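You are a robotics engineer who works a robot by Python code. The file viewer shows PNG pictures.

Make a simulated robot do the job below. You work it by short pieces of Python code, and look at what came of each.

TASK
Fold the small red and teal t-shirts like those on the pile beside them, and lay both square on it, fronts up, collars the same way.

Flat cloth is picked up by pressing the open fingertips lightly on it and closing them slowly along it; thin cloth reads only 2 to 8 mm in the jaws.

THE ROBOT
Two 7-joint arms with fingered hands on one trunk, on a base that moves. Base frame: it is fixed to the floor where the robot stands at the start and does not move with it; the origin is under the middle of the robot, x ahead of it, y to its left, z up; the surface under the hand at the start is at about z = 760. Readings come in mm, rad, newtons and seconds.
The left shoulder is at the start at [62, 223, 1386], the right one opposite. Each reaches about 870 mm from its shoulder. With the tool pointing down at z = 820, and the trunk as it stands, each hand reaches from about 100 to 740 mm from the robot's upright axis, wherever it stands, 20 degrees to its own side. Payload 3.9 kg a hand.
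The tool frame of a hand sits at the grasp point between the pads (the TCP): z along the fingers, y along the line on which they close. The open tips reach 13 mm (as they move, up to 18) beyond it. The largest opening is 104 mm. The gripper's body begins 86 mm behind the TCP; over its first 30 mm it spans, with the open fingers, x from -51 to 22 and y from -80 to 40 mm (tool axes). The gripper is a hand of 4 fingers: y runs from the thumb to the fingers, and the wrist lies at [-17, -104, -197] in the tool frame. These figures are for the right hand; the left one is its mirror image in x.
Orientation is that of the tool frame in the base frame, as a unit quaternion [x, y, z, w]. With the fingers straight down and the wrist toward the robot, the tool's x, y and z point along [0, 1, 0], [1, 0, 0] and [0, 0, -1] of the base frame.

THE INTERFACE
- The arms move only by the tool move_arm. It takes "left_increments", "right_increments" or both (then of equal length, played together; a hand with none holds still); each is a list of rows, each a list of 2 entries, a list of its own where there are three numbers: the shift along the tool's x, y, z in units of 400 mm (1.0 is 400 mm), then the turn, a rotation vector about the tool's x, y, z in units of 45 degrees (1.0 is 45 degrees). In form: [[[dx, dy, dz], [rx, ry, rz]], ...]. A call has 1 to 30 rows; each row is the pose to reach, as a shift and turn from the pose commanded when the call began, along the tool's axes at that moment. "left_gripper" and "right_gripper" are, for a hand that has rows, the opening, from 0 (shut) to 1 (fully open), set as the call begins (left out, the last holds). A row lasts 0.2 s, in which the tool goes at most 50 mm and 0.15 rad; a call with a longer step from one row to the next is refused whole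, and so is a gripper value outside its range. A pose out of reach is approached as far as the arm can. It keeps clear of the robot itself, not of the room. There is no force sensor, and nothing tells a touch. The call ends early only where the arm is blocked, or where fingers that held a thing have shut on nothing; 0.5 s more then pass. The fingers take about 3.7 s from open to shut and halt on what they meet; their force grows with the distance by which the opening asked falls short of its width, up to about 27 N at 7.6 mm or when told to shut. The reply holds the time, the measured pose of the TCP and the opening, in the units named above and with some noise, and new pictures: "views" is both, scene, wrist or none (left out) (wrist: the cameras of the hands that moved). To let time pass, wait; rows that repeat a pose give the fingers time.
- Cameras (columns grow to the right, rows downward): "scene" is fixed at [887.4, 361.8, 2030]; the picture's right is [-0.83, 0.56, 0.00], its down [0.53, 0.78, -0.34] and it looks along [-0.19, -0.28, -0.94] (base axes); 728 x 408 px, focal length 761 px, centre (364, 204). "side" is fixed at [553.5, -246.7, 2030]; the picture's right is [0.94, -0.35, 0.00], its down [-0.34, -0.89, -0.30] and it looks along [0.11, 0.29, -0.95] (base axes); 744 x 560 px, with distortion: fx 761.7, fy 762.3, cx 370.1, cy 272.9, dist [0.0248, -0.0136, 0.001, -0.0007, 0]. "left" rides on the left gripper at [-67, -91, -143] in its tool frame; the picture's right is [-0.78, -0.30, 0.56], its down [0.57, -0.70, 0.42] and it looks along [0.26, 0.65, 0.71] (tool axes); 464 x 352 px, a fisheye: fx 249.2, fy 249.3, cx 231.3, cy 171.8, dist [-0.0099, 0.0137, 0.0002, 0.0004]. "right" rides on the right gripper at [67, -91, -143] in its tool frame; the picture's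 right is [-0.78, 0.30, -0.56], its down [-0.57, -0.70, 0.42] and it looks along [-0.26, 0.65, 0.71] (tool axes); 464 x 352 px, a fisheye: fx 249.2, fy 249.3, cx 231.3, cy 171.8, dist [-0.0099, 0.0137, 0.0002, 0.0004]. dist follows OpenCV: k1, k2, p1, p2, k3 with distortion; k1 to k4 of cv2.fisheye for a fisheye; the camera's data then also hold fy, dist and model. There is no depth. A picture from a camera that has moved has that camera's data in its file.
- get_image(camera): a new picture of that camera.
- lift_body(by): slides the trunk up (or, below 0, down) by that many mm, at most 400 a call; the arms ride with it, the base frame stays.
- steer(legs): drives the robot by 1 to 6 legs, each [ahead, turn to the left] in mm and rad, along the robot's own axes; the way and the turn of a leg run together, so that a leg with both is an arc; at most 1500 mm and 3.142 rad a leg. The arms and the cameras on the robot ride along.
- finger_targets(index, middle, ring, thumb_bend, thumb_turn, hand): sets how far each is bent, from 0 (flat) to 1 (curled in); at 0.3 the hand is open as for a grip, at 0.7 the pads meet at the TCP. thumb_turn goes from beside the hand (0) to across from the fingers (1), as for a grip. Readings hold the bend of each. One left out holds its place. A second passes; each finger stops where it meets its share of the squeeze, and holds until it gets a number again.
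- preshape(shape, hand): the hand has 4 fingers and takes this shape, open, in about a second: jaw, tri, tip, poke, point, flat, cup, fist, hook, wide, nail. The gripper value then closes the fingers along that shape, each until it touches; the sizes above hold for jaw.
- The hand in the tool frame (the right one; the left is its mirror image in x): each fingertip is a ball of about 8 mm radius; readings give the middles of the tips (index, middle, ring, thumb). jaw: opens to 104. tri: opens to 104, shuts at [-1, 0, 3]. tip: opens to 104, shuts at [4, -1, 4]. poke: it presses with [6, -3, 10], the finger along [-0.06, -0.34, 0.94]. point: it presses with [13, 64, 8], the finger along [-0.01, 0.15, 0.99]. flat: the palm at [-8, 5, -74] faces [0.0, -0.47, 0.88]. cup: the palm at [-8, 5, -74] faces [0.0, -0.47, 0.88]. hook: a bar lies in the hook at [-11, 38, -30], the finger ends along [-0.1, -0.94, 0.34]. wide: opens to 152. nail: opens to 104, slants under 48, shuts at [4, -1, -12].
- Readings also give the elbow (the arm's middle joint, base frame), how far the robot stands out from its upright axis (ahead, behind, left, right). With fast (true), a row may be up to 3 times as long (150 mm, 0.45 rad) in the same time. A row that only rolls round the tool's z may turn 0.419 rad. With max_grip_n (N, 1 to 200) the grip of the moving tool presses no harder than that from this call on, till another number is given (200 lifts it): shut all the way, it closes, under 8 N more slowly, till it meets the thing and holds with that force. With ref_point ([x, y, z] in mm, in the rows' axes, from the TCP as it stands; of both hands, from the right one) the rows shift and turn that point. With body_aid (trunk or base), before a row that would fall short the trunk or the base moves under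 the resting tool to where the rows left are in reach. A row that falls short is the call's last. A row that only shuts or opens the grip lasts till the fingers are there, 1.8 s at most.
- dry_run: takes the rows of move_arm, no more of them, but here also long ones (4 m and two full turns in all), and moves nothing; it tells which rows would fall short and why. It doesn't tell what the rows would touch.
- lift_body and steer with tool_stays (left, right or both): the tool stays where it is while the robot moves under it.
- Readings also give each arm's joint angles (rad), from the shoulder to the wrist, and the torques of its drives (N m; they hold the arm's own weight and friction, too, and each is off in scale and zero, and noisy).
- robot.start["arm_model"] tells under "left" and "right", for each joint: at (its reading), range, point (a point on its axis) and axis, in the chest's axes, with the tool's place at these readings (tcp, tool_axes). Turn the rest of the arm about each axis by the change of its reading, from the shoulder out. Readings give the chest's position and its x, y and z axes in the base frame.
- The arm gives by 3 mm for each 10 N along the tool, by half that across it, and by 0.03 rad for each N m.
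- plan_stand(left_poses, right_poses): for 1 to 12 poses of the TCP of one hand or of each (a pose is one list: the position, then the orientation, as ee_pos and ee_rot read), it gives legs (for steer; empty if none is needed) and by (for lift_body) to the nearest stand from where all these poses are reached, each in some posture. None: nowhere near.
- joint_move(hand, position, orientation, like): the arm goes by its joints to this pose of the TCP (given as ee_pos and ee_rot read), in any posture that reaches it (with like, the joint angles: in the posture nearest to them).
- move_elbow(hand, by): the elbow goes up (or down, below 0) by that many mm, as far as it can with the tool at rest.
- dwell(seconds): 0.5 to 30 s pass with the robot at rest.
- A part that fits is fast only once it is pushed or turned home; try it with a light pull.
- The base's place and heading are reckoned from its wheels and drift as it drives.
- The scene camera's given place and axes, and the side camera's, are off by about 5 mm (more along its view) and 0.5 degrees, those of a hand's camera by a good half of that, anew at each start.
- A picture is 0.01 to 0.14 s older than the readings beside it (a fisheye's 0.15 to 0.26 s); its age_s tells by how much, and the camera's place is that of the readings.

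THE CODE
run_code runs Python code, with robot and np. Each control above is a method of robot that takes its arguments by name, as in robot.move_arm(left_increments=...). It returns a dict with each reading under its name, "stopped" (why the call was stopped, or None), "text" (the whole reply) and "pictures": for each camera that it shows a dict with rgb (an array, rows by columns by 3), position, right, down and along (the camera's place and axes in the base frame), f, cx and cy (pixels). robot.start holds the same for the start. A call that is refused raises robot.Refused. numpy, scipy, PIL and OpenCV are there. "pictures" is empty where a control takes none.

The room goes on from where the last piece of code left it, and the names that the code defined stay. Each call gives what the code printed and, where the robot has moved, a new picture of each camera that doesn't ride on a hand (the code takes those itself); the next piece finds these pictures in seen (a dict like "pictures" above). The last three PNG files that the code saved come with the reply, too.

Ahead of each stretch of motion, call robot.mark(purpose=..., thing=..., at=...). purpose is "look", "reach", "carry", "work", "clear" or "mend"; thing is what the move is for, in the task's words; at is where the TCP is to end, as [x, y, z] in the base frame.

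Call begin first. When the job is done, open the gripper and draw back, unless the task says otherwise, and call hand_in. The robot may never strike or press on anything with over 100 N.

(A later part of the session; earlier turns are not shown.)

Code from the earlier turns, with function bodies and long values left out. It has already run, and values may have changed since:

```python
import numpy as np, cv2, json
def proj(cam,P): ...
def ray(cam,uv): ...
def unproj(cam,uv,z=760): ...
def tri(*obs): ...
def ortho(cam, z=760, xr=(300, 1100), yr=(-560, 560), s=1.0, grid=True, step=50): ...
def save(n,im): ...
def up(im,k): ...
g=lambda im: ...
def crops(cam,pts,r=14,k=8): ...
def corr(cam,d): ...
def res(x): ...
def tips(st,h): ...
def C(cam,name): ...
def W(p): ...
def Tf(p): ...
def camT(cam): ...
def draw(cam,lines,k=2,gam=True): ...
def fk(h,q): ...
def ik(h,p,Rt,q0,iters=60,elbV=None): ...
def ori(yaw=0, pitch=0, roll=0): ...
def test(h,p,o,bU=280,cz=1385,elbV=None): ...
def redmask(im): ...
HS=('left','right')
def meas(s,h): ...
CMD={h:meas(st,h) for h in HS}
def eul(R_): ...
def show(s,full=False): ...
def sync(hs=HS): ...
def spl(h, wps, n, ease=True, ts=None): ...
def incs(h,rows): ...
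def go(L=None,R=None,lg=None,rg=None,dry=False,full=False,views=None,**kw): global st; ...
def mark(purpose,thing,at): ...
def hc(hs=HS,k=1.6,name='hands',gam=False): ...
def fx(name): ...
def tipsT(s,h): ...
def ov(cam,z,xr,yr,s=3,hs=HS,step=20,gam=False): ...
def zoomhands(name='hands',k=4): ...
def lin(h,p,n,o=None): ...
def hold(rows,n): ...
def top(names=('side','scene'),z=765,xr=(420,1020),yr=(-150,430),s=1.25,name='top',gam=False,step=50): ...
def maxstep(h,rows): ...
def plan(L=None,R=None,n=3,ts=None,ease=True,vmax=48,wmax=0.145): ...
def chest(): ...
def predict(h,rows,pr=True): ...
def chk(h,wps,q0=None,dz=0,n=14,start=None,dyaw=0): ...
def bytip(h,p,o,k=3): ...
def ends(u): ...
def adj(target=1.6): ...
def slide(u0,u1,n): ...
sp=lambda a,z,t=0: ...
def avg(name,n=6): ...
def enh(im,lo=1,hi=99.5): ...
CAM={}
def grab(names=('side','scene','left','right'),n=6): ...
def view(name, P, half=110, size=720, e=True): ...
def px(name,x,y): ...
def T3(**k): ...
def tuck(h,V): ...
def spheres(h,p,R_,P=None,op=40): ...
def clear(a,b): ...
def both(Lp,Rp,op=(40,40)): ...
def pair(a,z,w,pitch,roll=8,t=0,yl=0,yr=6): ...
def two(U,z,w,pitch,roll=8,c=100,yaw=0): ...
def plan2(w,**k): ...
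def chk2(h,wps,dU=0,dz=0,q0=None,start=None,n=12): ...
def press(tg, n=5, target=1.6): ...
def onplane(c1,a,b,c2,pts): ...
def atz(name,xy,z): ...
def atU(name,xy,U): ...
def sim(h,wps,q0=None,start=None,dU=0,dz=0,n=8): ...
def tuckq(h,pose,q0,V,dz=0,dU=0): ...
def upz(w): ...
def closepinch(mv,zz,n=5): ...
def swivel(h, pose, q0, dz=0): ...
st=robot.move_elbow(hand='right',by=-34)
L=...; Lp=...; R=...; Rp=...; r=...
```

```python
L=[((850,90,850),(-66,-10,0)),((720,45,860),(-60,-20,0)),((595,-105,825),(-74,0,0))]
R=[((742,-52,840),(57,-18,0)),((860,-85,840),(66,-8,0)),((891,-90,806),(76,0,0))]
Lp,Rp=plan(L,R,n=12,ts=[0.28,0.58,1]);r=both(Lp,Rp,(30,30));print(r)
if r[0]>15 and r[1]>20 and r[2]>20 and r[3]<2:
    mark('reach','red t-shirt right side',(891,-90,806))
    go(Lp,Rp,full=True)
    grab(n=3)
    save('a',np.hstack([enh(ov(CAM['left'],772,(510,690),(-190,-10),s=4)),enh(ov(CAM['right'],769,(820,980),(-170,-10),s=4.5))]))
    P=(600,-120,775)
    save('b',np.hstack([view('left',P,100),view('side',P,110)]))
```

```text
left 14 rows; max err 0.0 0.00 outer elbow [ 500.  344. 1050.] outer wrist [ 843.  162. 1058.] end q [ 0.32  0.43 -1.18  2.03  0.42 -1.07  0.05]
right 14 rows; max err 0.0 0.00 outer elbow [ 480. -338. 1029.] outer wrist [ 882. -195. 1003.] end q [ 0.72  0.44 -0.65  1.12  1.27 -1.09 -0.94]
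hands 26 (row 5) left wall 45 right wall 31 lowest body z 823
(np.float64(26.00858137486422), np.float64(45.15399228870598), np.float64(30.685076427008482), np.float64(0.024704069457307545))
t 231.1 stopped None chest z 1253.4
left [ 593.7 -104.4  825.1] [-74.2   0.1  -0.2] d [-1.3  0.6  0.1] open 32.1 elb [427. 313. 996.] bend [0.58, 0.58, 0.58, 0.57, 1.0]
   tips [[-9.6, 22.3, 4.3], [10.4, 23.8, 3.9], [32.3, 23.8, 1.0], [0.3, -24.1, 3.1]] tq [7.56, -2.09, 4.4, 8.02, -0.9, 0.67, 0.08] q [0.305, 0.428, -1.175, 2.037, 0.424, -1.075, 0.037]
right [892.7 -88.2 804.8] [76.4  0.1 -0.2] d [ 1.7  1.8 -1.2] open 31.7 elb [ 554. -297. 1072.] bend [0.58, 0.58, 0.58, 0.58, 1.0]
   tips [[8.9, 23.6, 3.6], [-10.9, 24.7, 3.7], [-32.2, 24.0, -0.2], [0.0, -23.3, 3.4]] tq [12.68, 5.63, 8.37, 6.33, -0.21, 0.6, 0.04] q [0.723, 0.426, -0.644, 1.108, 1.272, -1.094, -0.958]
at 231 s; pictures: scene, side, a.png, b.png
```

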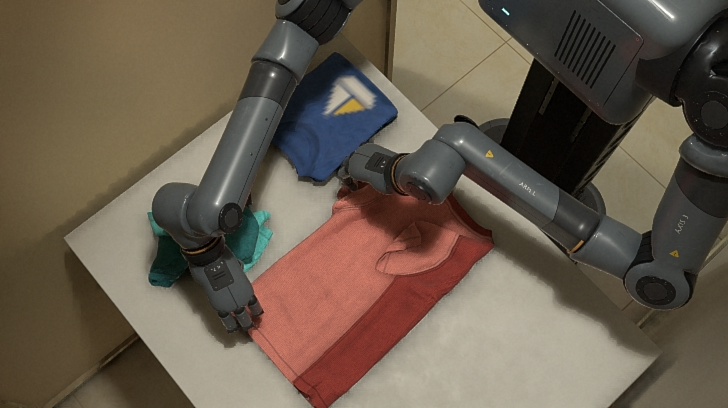

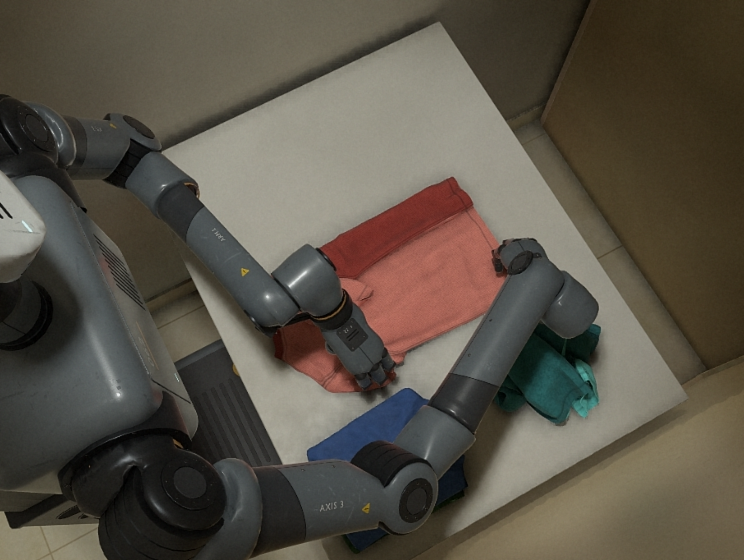

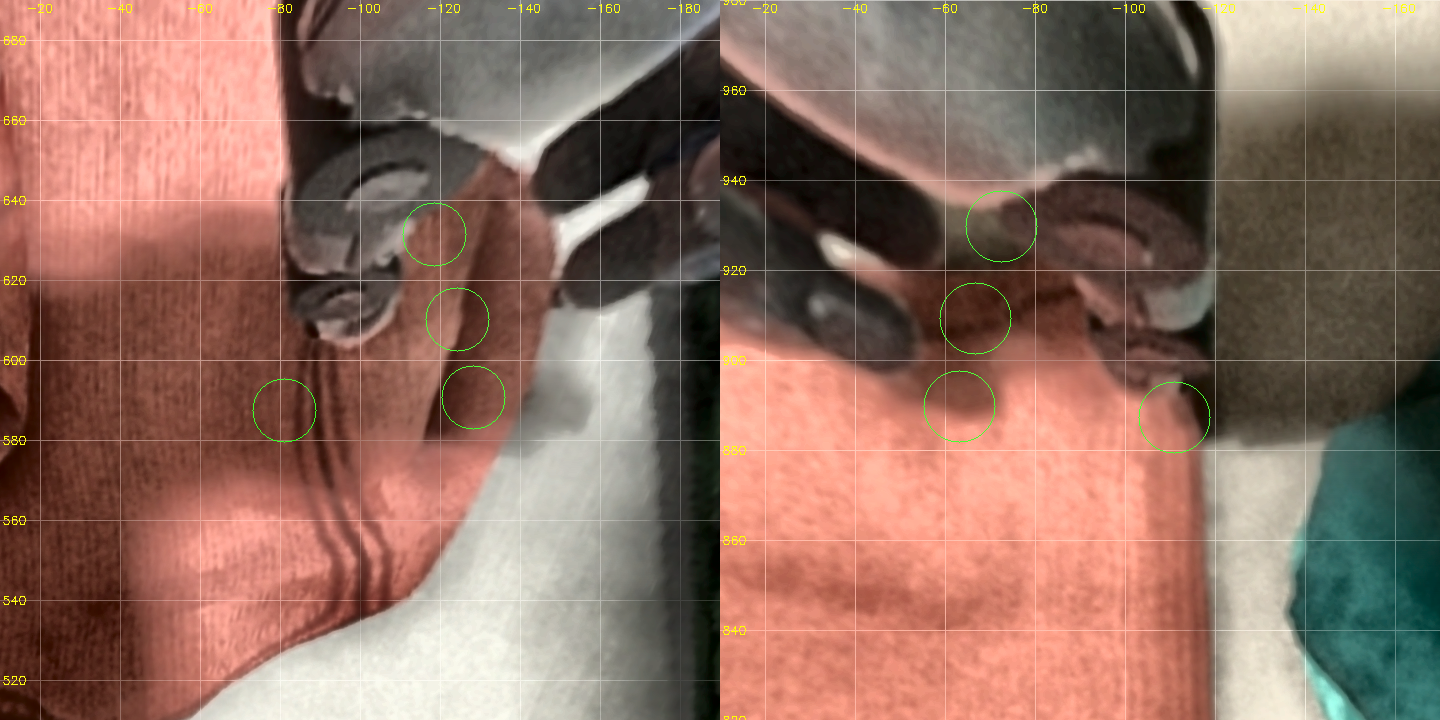

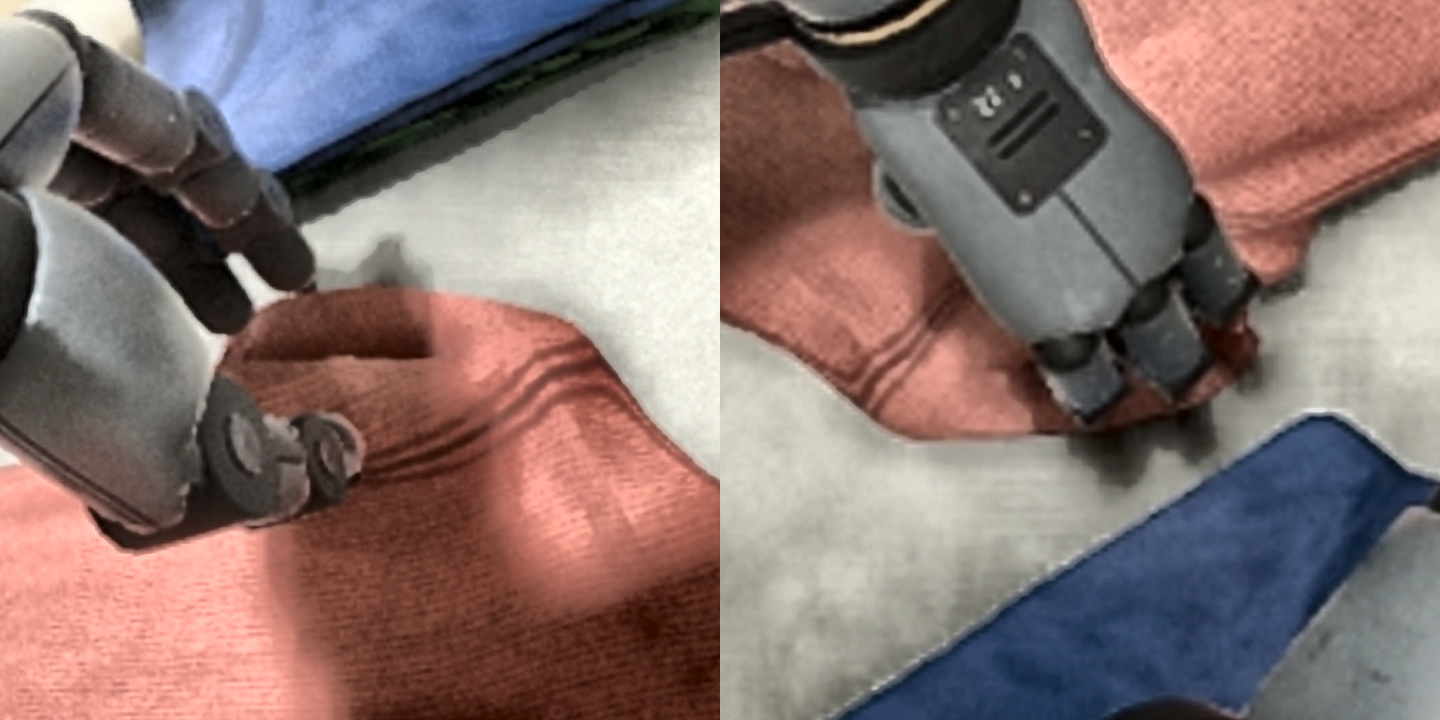

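```python
oL=(-76,0,0);oR=(77,1.5,0)
mark('reach','red t-shirt right side',(890,-91,772.5))
Lp,Rp=plan([((592,-113,800),oL),((592,-113,775),oL)],[((890,-92,790),oR),((890,-92,772.5),oR)],n=5);print(both(Lp,Rp,(30,30)))
go(Lp,Rp,lg=0.25,rg=0.27)
zz={h:CMD[h][0][2]+float(np.clip(meas(st,h)[0][2]-CMD[h][0][2]-1.6,-3,2)) for h in HS}
print(zz,tipsT(st,'left').round(),tipsT(st,'right').round())
grab(('left','right'),n=2)
save('a',np.hstack([view('left',CMD['left'][0],70),view('right',CMD['right'][0],70)]))
```

```text
left 5 rows; max err 0.0 0.00 outer elbow [429. 311. 995.] outer wrist [ 583.   -2. 1017.] end q [ 0.3   0.39 -1.22  1.88  0.42 -0.95 -0.02]
right 5 rows; max err 0.0 0.00 outer elbow [ 552. -298. 1070.] outer wrist [ 882. -203.  966.] end q [ 0.72  0.38 -0.64  0.98  1.32 -1.05 -1.08]
hands 125 (row 0) left wall 78 right wall 71 lowest body z 789
(np.float64(125.48680998531583), np.float64(77.80274028701973), np.float64(70.87603985366883), np.float64(0.014629800003103868))
t 232.5 stopped None chest z 1253.4
left [ 590.5 -112.7  775.7] [-76.1  -0.   -0.2] d [-1.5  0.3  0.7] open 25.8 elb [424. 304. 991.] bend [0.59, 0.6, 0.6, 0.6, 1.0]
right [891.6 -90.  772.5] [77.3  1.7 -0. ] d [1.6 2.  0. ] open 29.6 elb [ 556. -281. 1069.] bend [0.59, 0.6, 0.59, 0.58, 1.0]
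{'left': np.float64(774.1), 'right': np.float64(770.9)} [[ 587. -136.  772.]
 [ 606. -130.  771.]
 [ 625. -125.  774.]
 [ 586.  -91.  773.]] [[ 888.  -67.  769.]
 [ 907.  -71.  769.]
 [ 927.  -75.  773.]
 [ 887. -111.  770.]]
at 233 s; pictures: scene, side, a.png
```

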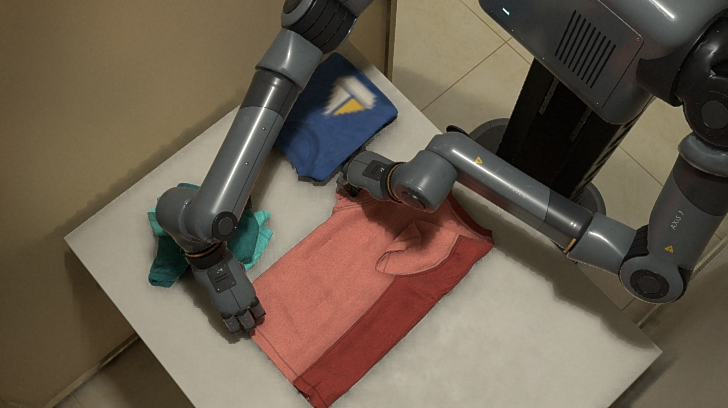

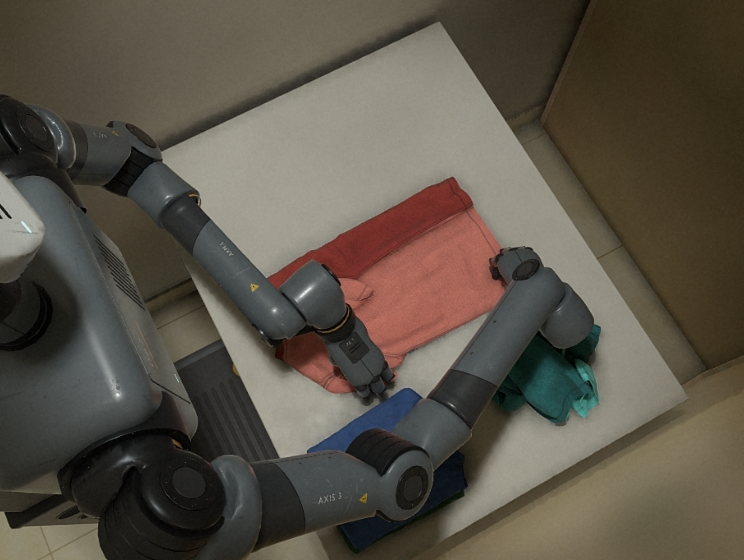

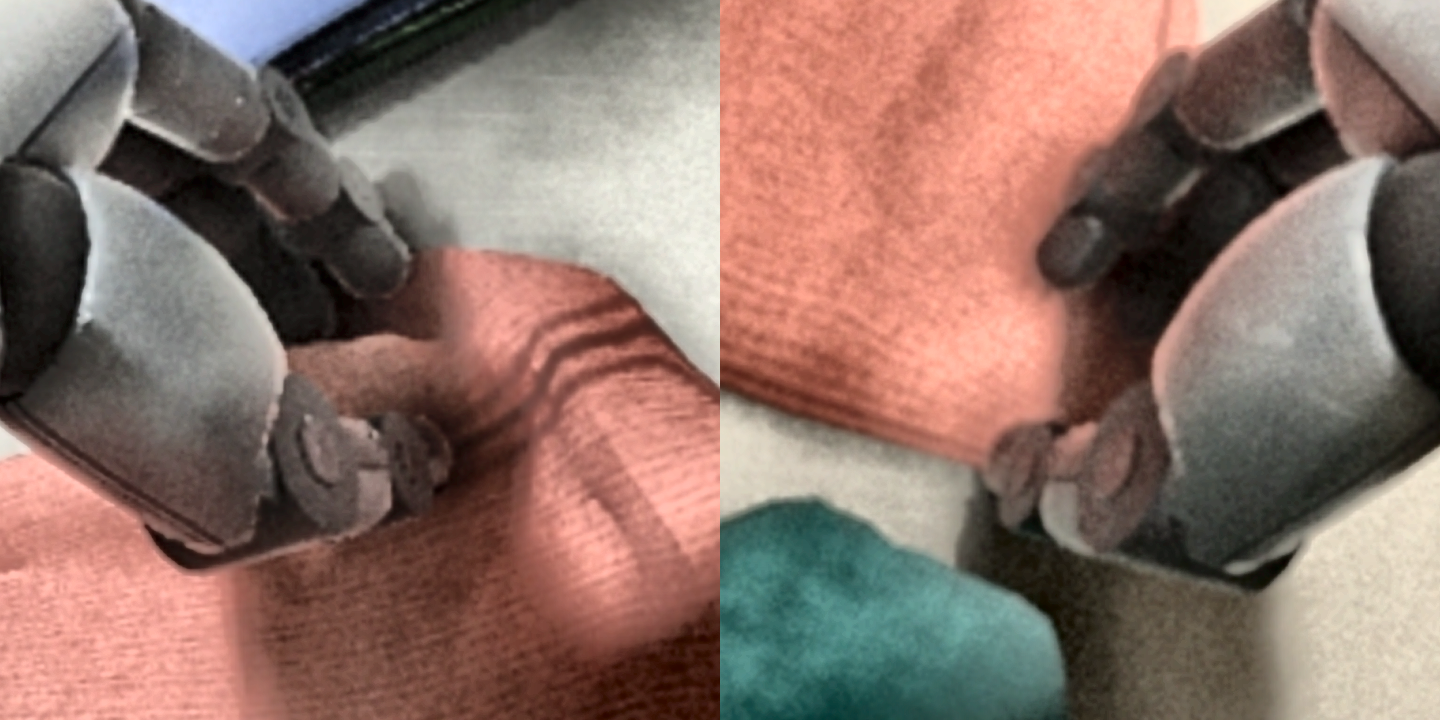

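```python
mark('work','red t-shirt: pinch right side',(892,-82,771))
closepinch({'left':-9,'right':10},{'left':773.6,'right':771.0})
grab(('left','right'),n=2)
save('a',np.hstack([view('left',CMD['left'][0],70),view('right',CMD['right'][0],70)]))
L=[((591,-93,797),(-78,0,0)),((591,-66,812),(-80,3,0)),((591,-38,802),(-82,8,0))]
R=[((891,-73,790),(78,-7,0)),((890,-54,800),(79,-20,0)),((889,-34,795),(80,-35,0))]
Lp,Rp=plan(L,R,n=9,ts=[0.3,0.62,1]);r=both(Lp,Rp,(0,0));print(r)
for E,q in swivel('left',CMD['left'],st['left_joint angles'])[::4]:
    print(E.round(),sim('left',L,q0=q)[:2])
```

```text
t 234.4 stopped None chest z 1253.3
left [ 588.3 -103.2  774.7] [-76.1   0.1  -0.1] d [-1.6  1.1  1.1] open 0.0 elb [420. 312. 993.] bend [0.69, 0.71, 0.72, 0.7, 1.0]
   tips [[-7.4, 2.7, 4.2], [10.5, 3.6, 4.6], [28.7, 0.8, -0.6], [2.2, -9.9, 4.3]] tq [6.87, -1.17, 3.57, 6.67, -0.57, 0.18, 0.06] q [0.284, 0.422, -1.216, 1.909, 0.422, -0.944, -0.03]
right [893.1 -79.4 773.3] [77.4  1.7 -0.1] d [0.9 2.8 2.3] open 0.0 elb [ 560. -273. 1071.] bend [0.69, 0.71, 0.72, 0.7, 1.0]
   tips [[6.8, 3.5, 3.8], [-11.2, 3.4, 3.7], [-28.6, 0.2, 0.3], [0.0, -11.2, 4.1]] tq [11.06, 5.19, 5.21, 4.27, -0.5, 0.43, -0.18] q [0.752, 0.349, -0.639, 0.934, 1.318, -1.047, -1.096]
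left 9 rows; max err 0.0 0.00 outer elbow [ 408.  391. 1031.] outer wrist [590.  94. 982.] end q [ 0.26  0.72 -1.13  2.12  0.71 -0.77 -0.27]
right 9 rows; max err 11.7 0.01 outer elbow [ 558. -275. 1071.] outer wrist [ 885. -189.  970.] end q [ 1.24  0.08 -1.53  0.55  1.56 -1.13 -0.67]
hands 135 (row 3) left wall -2 right wall 94 lowest body z 791
(np.float64(135.39820294541855), np.float64(-1.5762144648114145), np.float64(94.29023039347044), np.float64(11.72487370110834))
[ 620.  263. 1194.] ([274, 319, 373], 0)
[ 613.  278. 1178.] ([288, 330, 379], 0)
[ 603.  292. 1160.] ([302, 341, 384], 0)
[ 590.  305. 1141.] ([316, 352, 390], 0)
[ 574.  317. 1119.] ([328, 362, 395], 0)
[ 555.  326. 1097.] ([338, 371, 401], 0)
[ 532.  332. 1073.] ([345, 378, 406], 0)
[ 506.  333. 1050.] ([348, 381, 409], 0)
[ 476.  330. 1027.] ([345, 378, 408], 0)
[ 445.  321. 1006.] ([336, 369, 401], 0)
[412. 307. 988.] ([320, 353, 386], 0)
[378. 286. 975.] ([298, 329, 362], 0)
[346. 259. 966.] ([270, 298, 328], 0)
[316. 228. 963.] ([237, 261, 288], 0)
[290. 193. 966.] ([200, 219, 243], 0)
[269. 157. 975.] ([161, 176, 195], 0)
[254. 119. 990.] ([121, 132, 147], 0)
at 235 s; pictures: scene, side, a.png
```

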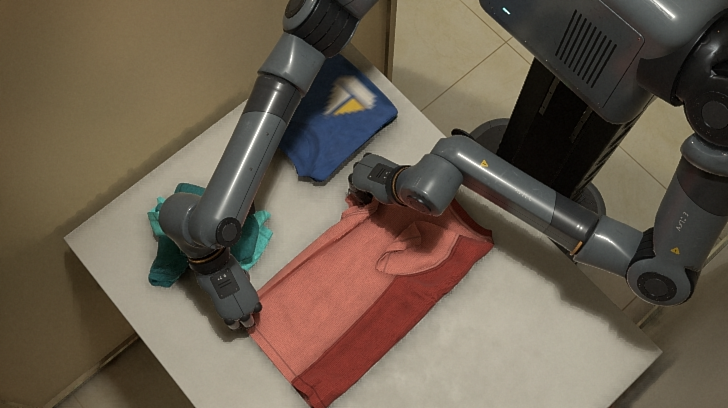

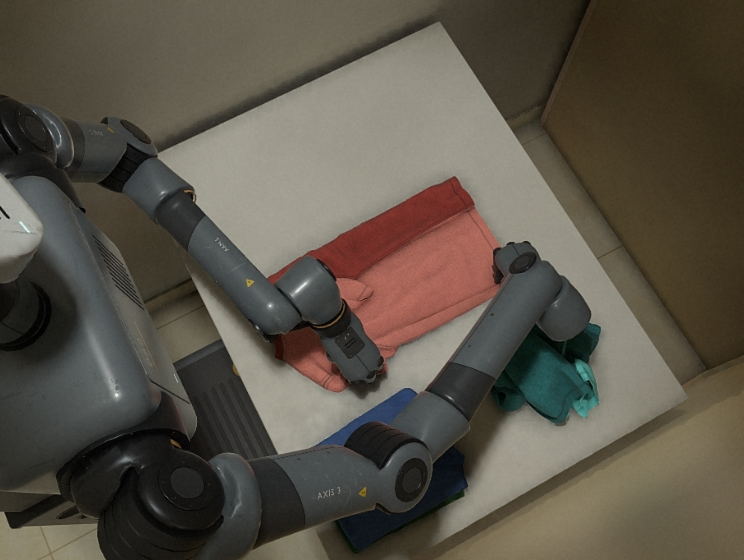

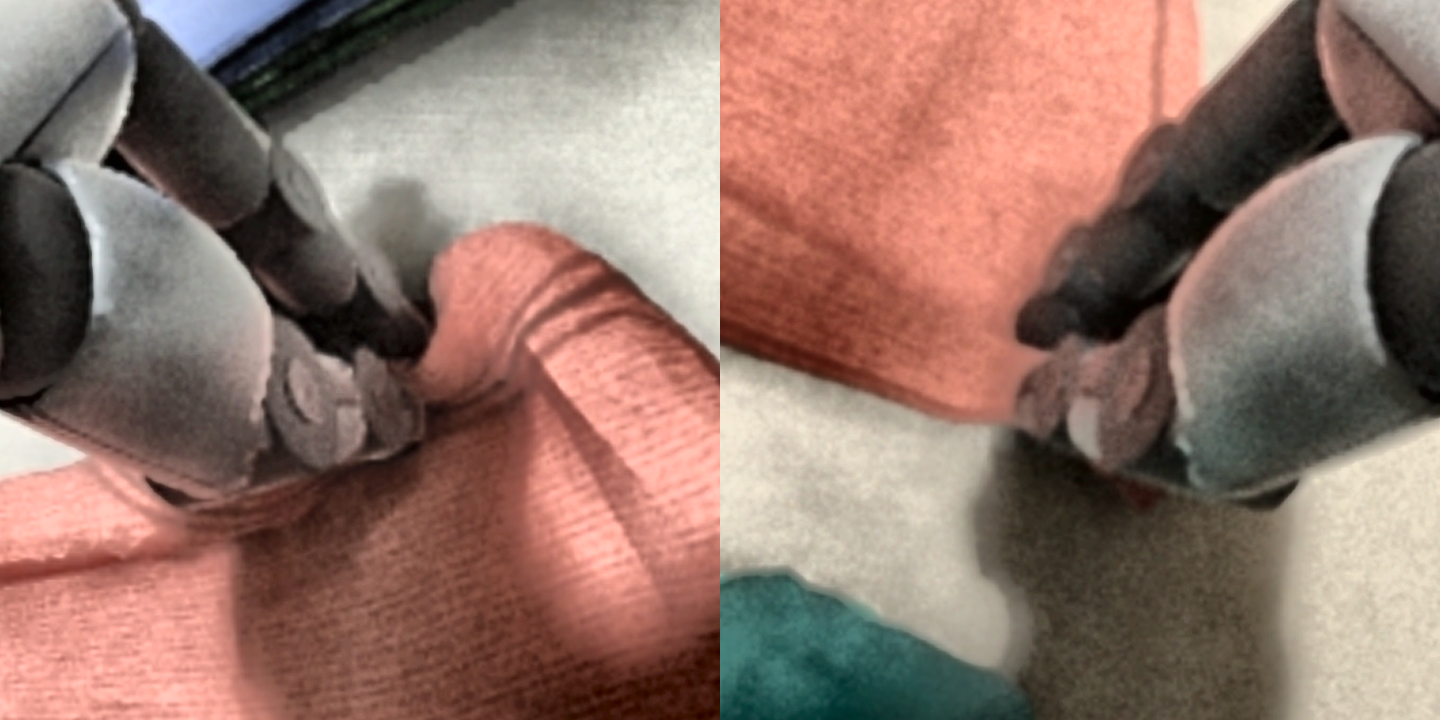

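```python
mark('work','red t-shirt: fold the right side over',(888,-34,795))
st=robot.move_elbow(hand='left',by=-28);show(st)
R=[((891,-73,790),(77,-7,0)),((889,-54,800),(77,-19,0)),((887,-36,795),(77,-32,0))]
Lp,Rp=plan(L,R,n=9,ts=[0.3,0.62,1]);r=both(Lp,Rp,(0,0));print(r)
if r[0]>15 and r[1]>35 and r[2]>20 and r[3]<3:
    go(Lp,Rp,full=True)
    top(z=772,xr=(460,980),yr=(-180,200),s=1.6)
    hc()
```

```text
t 235.7 stopped None chest z 1253.7
left [ 589.2 -103.7  775.3] [-76.    0.2  -0. ] d [-0.6  0.6  1.7] open 0.0 elb [358. 272. 969.] bend [0.7, 0.71, 0.72, 0.7, 1.0]
right [893.  -79.9 772.8] [77.4  1.7 -0.1] d [0.7 2.3 1.8] open 0.0 elb [ 560. -272. 1071.] bend [0.7, 0.71, 0.72, 0.7, 1.0]
left 9 rows; max err 0.0 0.00 outer elbow [342. 342. 990.] outer wrist [589.  94. 982.] end q [ 0.    0.5  -0.88  2.1   0.7  -1.   -0.54]
right 9 rows; max err 0.0 0.00 outer elbow [ 558. -275. 1072.] outer wrist [ 885. -189.  970.] end q [ 1.17 -0.04 -1.05  0.34  1.16 -1.18 -0.78]
hands 135 (row 3) left wall 47 right wall 94 lowest body z 791
(np.float64(134.99758476033492), np.float64(46.595973244278355), np.float64(94.35106245548837), np.float64(0.024447660793550145))
t 237.8 stopped None chest z 1253.7
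left [590.5 -36.6 802.3] [-82.4   7.9  -0.1] d [-0.5  1.4  0.3] open 0.0 elb [344. 344. 990.] bend [0.7, 0.7, 0.72, 0.7, 1.0]
   tips [[-7.4, 2.7, 4.2], [10.5, 3.6, 4.6], [28.7, 0.8, -0.6], [2.2, -9.9, 4.3]] tq [6.49, -0.69, 3.22, 7.94, -0.4, 0.7, 0.07] q [0.009, 0.511, -0.888, 2.11, 0.698, -1.002, -0.539]
right [888.3 -34.8 794.1] [ 77.1 -31.8  -0.1] d [ 1.3  1.2 -0.9] open 0.0 elb [ 595. -130. 1141.] bend [0.7, 0.71, 0.72, 0.7, 1.0]
   tips [[6.7, 2.6, 4.2], [-11.2, 3.4, 3.7], [-28.6, 0.2, 0.3], [-0.8, -8.5, 4.1]] tq [14.19, 3.52, 3.26, 4.04, -0.74, 0.22, -0.07] q [1.152, -0.037, -0.995, 0.361, 1.094, -1.189, -0.775]
at 238 s; pictures: scene, side, top.png, hands.png
```

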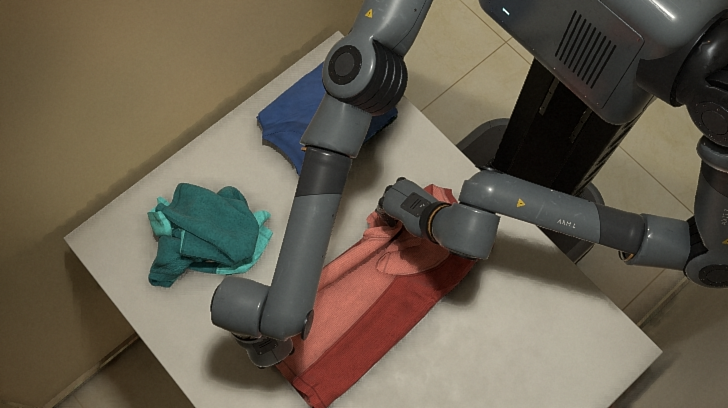

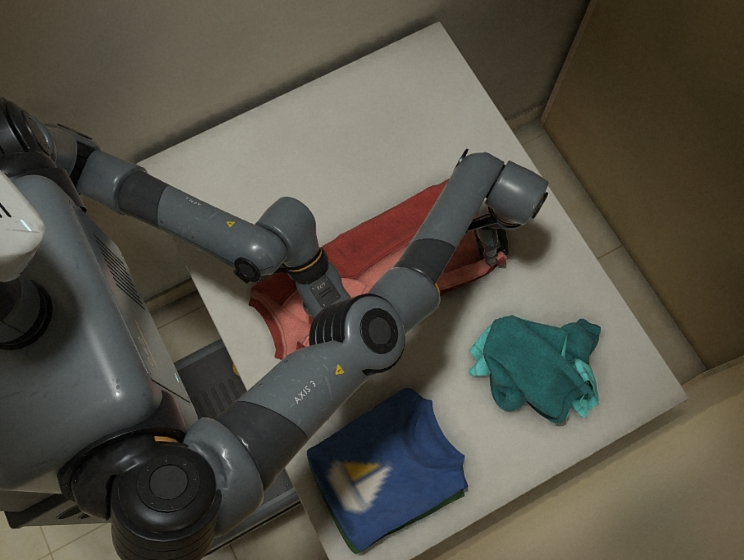

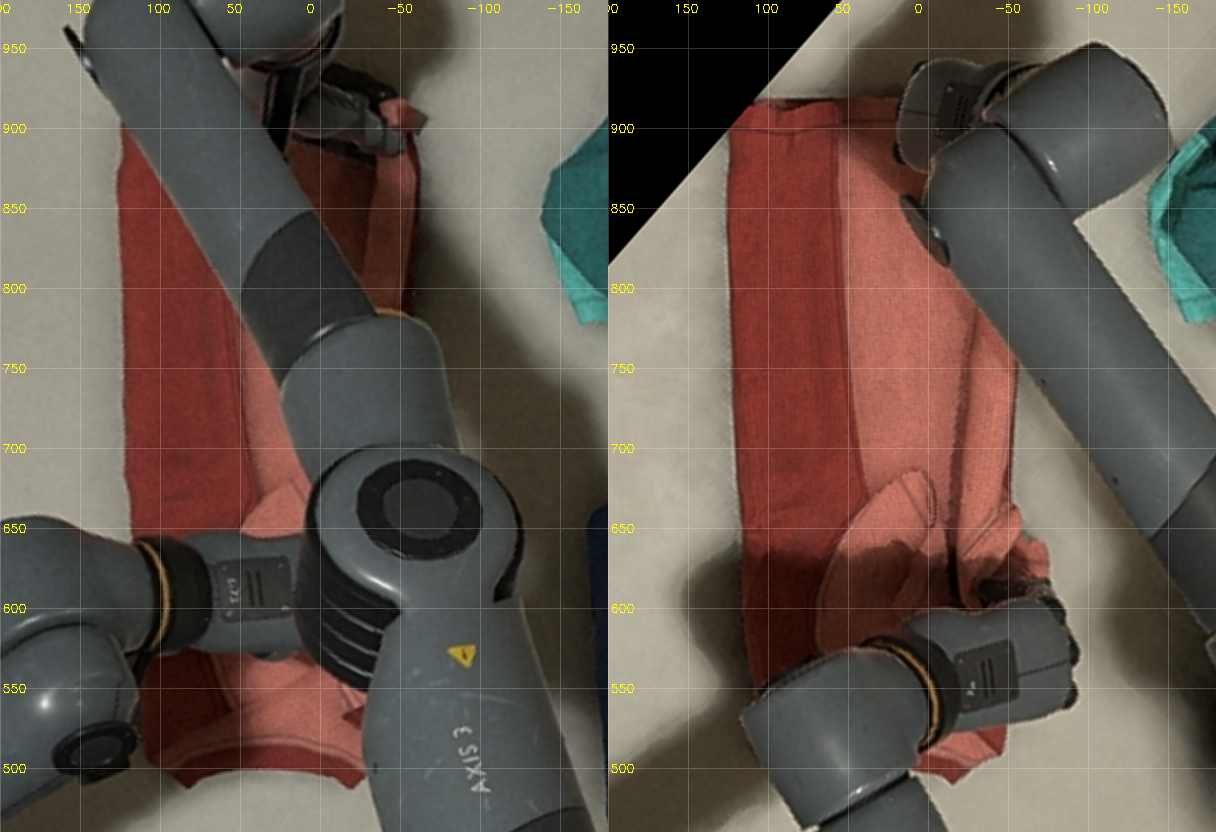

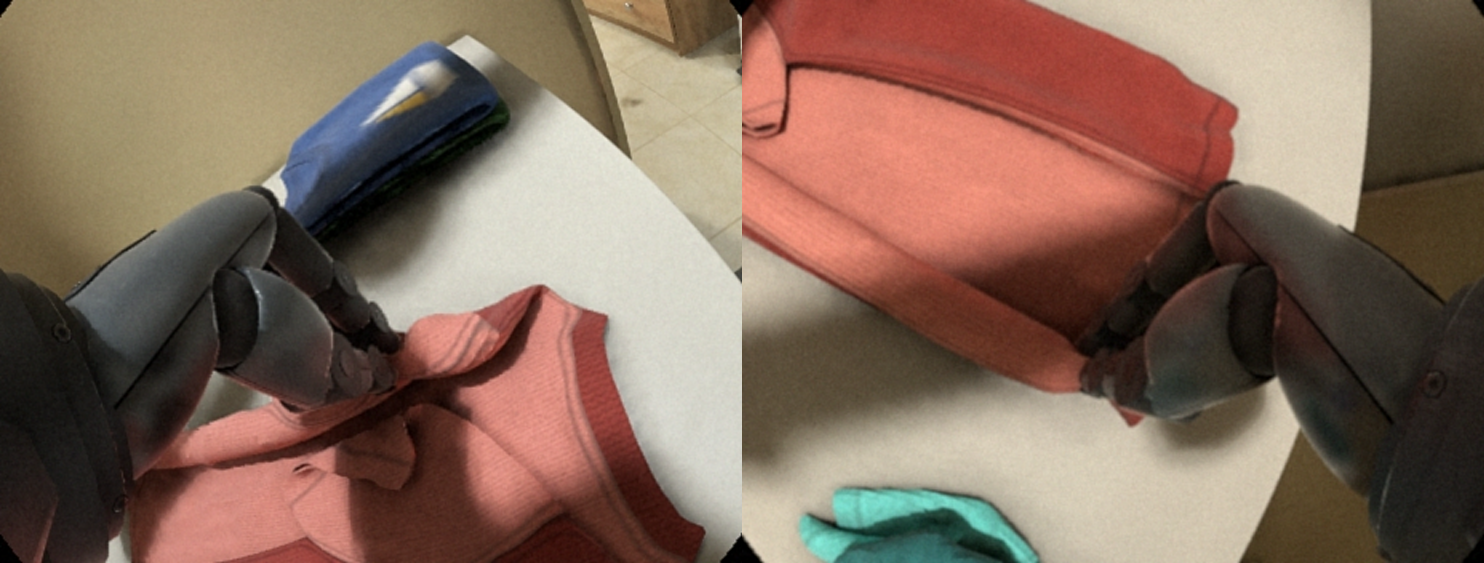

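```python
L=[((591,-37,802),(-81,4,0)),((591,-16,799),(-78,-10,0)),((594,28,799),(-74,-20,0)),((612,42,830),(-68,-24,0))]
R=[((887,-32,795),(77,-30,0)),((888,-8,787),(77,-12,0)),((889,32,784),(77,0,0)),((886,48,812),(72,0,0))]
Lp,Rp=plan(L,R,n=12,ts=[0.28,0.52,0.82,1],ease=False);r=both(Lp,Rp,(30,30));print(r)
if r[0]>15 and r[1]>28 and r[2]>20 and r[3]<3:
    mark('clear','red t-shirt: let go and smooth the right flap',(886,48,812))
    go(Lp,Rp,lg=0.32,rg=0.3)
    top(z=772,xr=(460,980),yr=(-180,200),s=1.6)
    hc()
```

```text
left 12 rows; max err 0.0 0.00 outer elbow [344. 343. 990.] outer wrist [589.  92. 983.] end q [ 0.17  0.42 -0.89  2.11  0.44 -1.62 -0.12]
right 12 rows; max err 0.0 0.00 outer elbow [ 561. -216. 1066.] outer wrist [885. -80. 989.] end q [ 0.79  0.16 -0.69  1.02  1.01 -1.01 -0.68]
hands 98 (row 11) left wall 46 right wall 153 lowest body z 787
(np.float64(97.93548014142388), np.float64(46.149015356672464), np.float64(153.0867051470645), np.float64(0.02052807328807064))
t 240.6 stopped None chest z 1254.1
left [612.2  42.6 830.6] [-68.4 -24.1  -0.4] d [0.2 0.6 0.6] open 34.8 elb [394. 319. 988.] bend [0.58, 0.57, 0.57, 0.56, 1.0]
right [886.3  50.  811.6] [72.1 -0.   0. ] d [ 0.3  2.  -0.4] open 31.4 elb [ 572. -230. 1080.] bend [0.58, 0.58, 0.58, 0.58, 1.0]
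at 241 s; pictures: scene, side, top.png, hands.png
```

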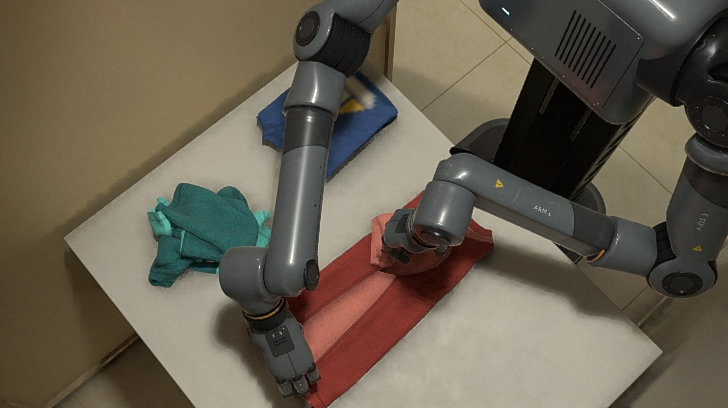

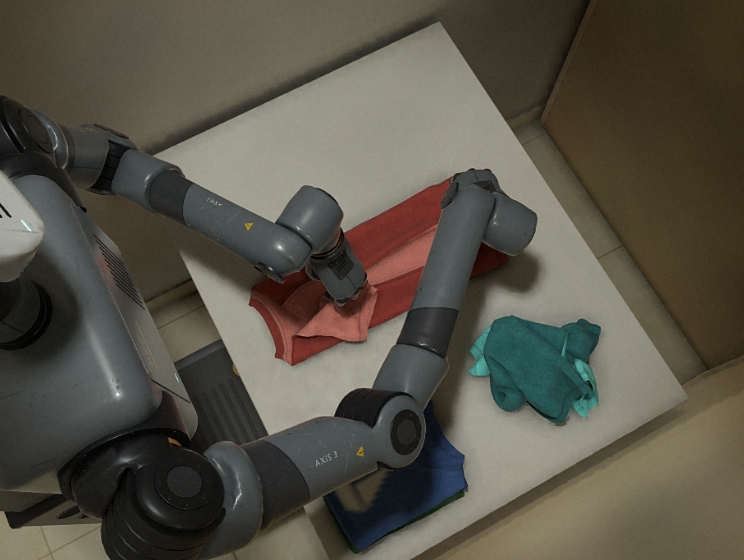

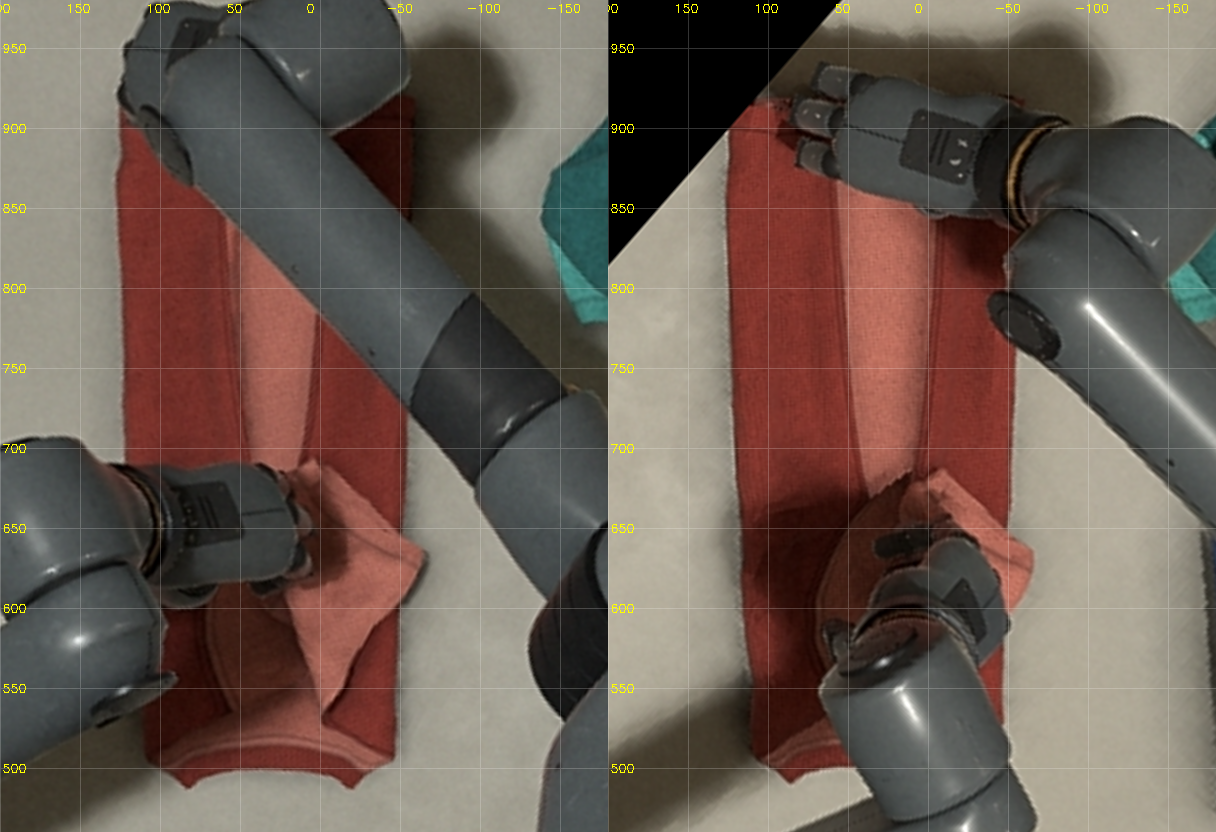

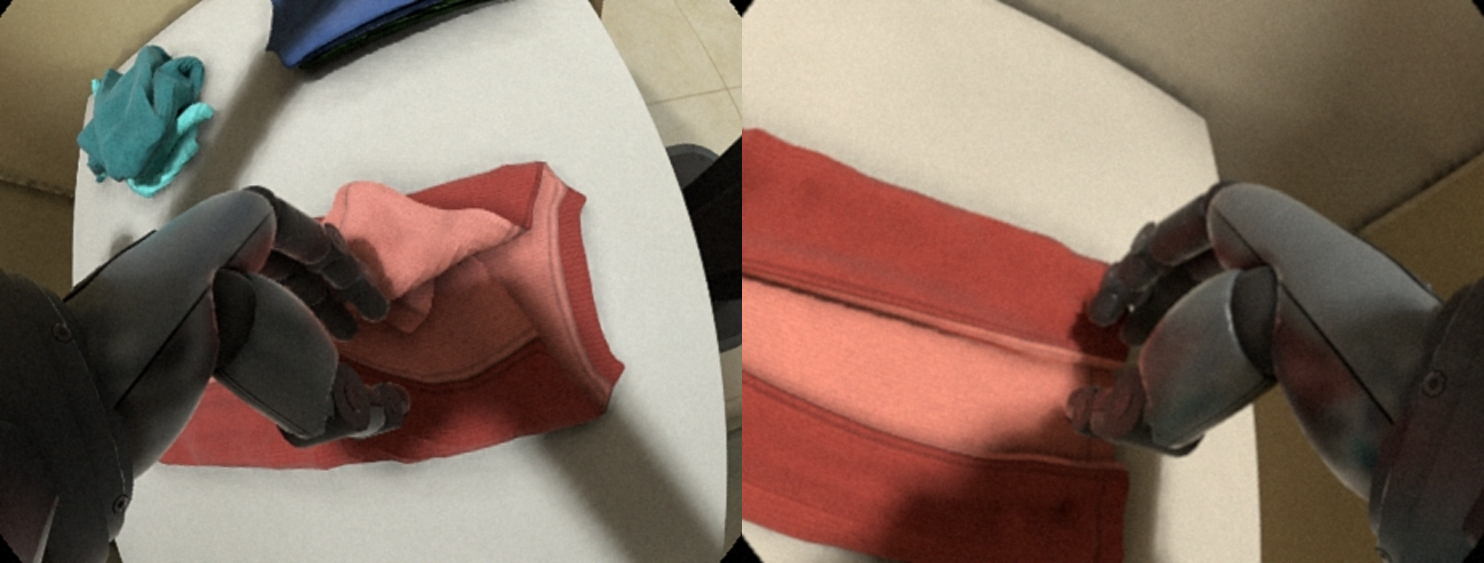

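```python
o=(-68,-22,0)
a=bytip('left',(617,-44,806),o,0);b=bytip('left',(617,-44,784),o,0);c_=bytip('left',(623,-2,785),o,0);d=c_+[12,6,32]
print(a,b,c_)
L=[(a+[0,8,4],o),(b,o),(b+[1,6,0],o),(c_,o),(d,(-64,-22,0))]
R=[((888,30,822),(60,0,1)),((888,12,822),(48,0,2)),((888,4,822),(43,0,3)),((888,-18,815),(25,0,5)),((888,-28,808),(15,0,6))]
Lp,Rp=plan(L,R,n=14,ts=[0.25,0.42,0.52,0.82,1],ease=False);r=both(Lp,Rp,(30,30));print(r)
if r[0]>15 and r[1]>28 and r[2]>20 and r[3]<3:
    mark('work','red t-shirt: tuck the right sleeve in',d)
    go(Lp,Rp,rg=0.32)
    top(z=778,xr=(460,980),yr=(-180,200),s=1.6)
    hc()
```

```text
[618.119 -21.143 818.384] [618.119 -21.143 796.384] [624.119  20.857 797.384]
left 14 rows; max err 0.0 0.00 outer elbow [399. 309. 986.] outer wrist [ 641.   55. 1051.] end q [ 0.21  0.38 -0.87  2.03  0.44 -1.58 -0.08]
right 14 rows; max err 0.0 0.00 outer elbow [ 525. -277. 1039.] outer wrist [ 810.  -93. 1011.] end q [ 0.49  0.28 -0.71  1.37  0.27 -0.95  0.61]
hands 65 (row 13) left wall 80 right wall 92 lowest body z 797
(np.float64(64.57285119587311), np.float64(80.21379610113524), np.float64(91.7049775192761), np.float64(0.02172965889847206))
t 244.0 stopped None chest z 1254.1
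left [635.6  28.3 829.8] [-64.1 -22.3  -0.1] d [-0.5  1.4  0.4] open 34.6 elb [405. 305. 986.] bend [0.58, 0.57, 0.57, 0.56, 1.0]
right [889.1 -26.3 807.1] [15.1  0.3  6.3] d [ 1.1  1.7 -0.9] open 32.9 elb [ 495. -264. 1014.] bend [0.57, 0.57, 0.57, 0.58, 1.0]
at 244 s; pictures: scene, side, top.png, hands.png
```

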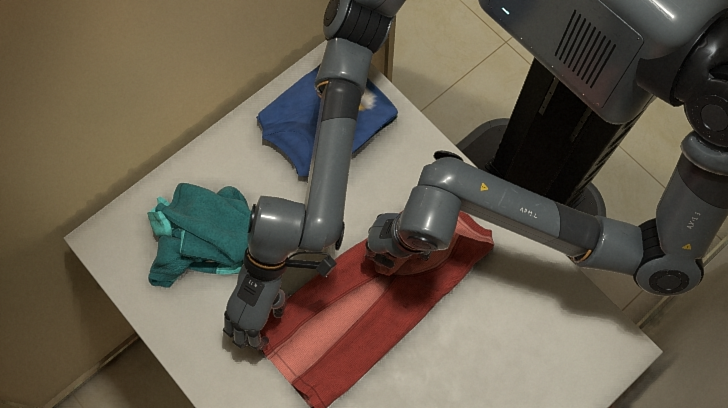

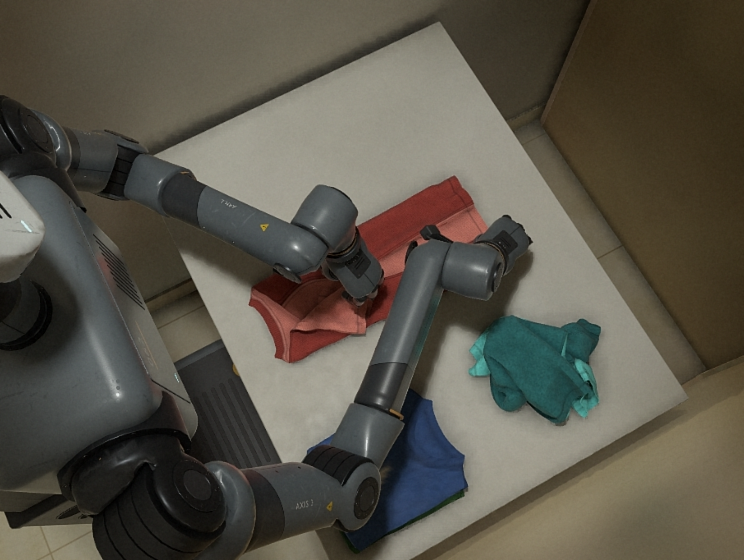

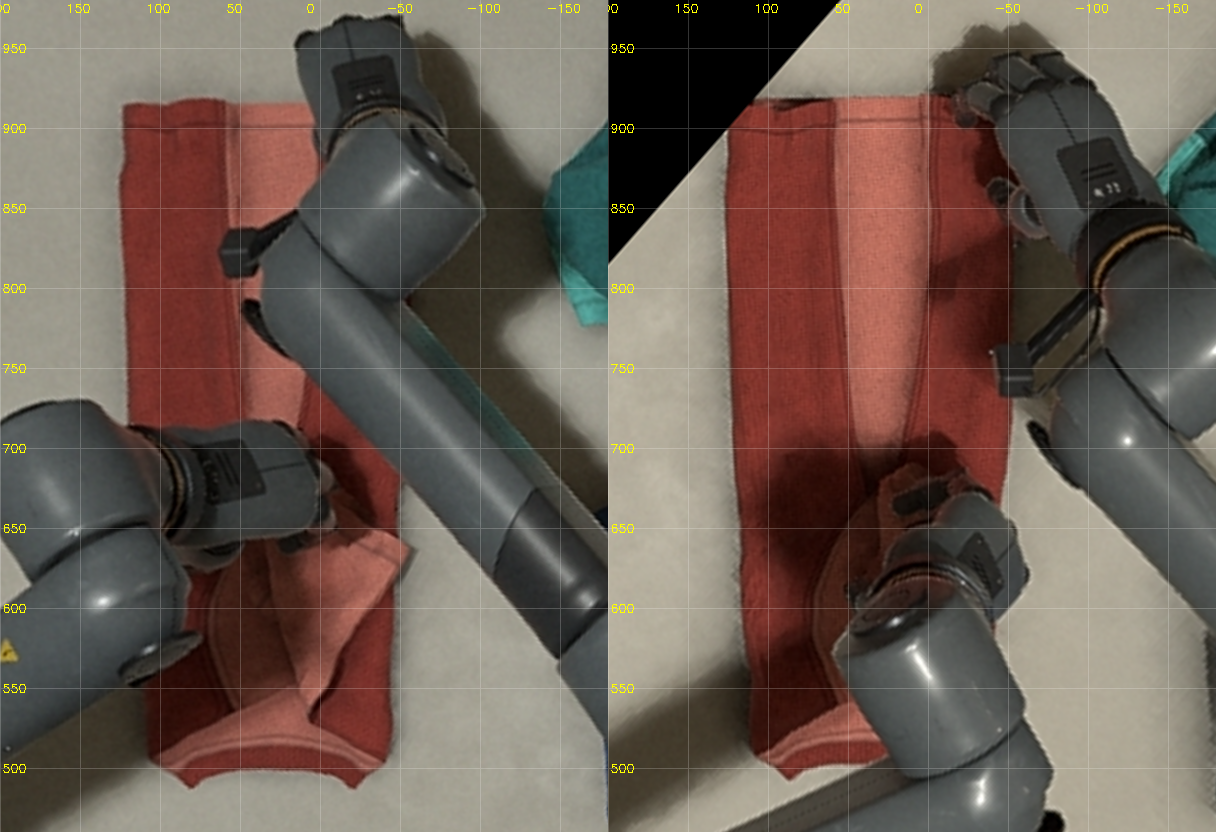

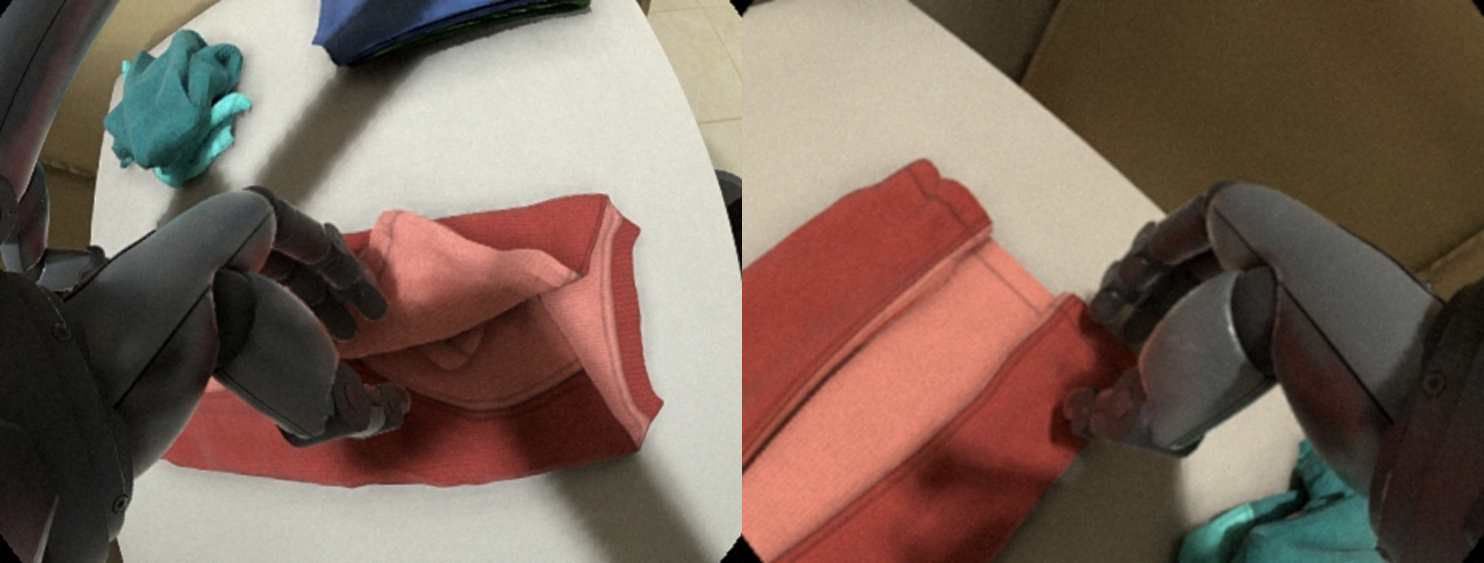

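```python
mark('reach','red t-shirt hem',(890,97,800))
st=robot.lift_body(by=90);sync();show(st)
oL=(-15,0,-6);oR=(15,0,6)
L=[((720,90,905),(-42,-16,-2)),((850,104,850),(-20,-4,-5)),((891,98,803),oL)]
R=[((889,-40,880),(15,0,6)),((890,-34,840),oR),((891,-29,803),oR)]
Lp,Rp=plan(L,R,n=9);r=both(Lp,Rp,(30,30));print(r)
if r[0]>12 and r[1]>28 and r[2]>20 and r[3]<3:
    go(Lp,Rp,lg=0.32)
    grab(n=3)
    save('a',np.hstack([enh(ov(CAM['left'],772,(820,980),(20,180),s=4.4)),enh(ov(CAM['right'],772,(820,980),(-110,50),s=4.4))]))
    top(z=772,xr=(460,980),yr=(-180,200),s=1.6)
```

```text
t 245.7 stopped None chest z 1343.8
left [635.9  27.7 918.8] [-64.3 -22.3  -0.1] d [0. 0. 0.] open 34.6 elb [ 405.  305. 1076.] bend [0.58, 0.57, 0.57, 0.56, 1.0]
right [889.7 -26.3 895.9] [15.3  0.3  6.2] d [0. 0. 0.] open 32.9 elb [ 494. -262. 1103.] bend [0.57, 0.57, 0.57, 0.58, 1.0]
left 10 rows; max err 0.0 0.00 outer elbow [ 397.  317. 1078.] outer wrist [ 768.  166. 1064.] end q [ 0.42  0.14 -0.49  1.06  0.28 -0.71  0.25]
right 10 rows; max err 0.0 0.00 outer elbow [ 492. -266. 1102.] outer wrist [ 798. -103. 1071.] end q [ 0.51  0.16 -0.74  0.99  0.23 -0.67  0.58]
hands 26 (row 9) left wall 72 right wall 103 lowest body z 817
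(np.float64(26.25654709769698), np.float64(72.1846273026269), np.float64(102.85638911551007), np.float64(0.020624161959288873))
t 248.1 stopped None chest z 1343.3
left [891.4  98.  803.6] [-15.    0.   -6.3] d [0.4 0.  0.6] open 34.6 elb [ 478.  254. 1095.] bend [0.58, 0.57, 0.57, 0.56, 1.0]
right [890.5 -29.1 804.2] [14.9 -0.1  5.9] d [-0.5 -0.1  1.2] open 32.9 elb [ 503. -241. 1105.] bend [0.57, 0.57, 0.57, 0.58, 1.0]
at 248 s; pictures: scene, side, a.png, top.png
```

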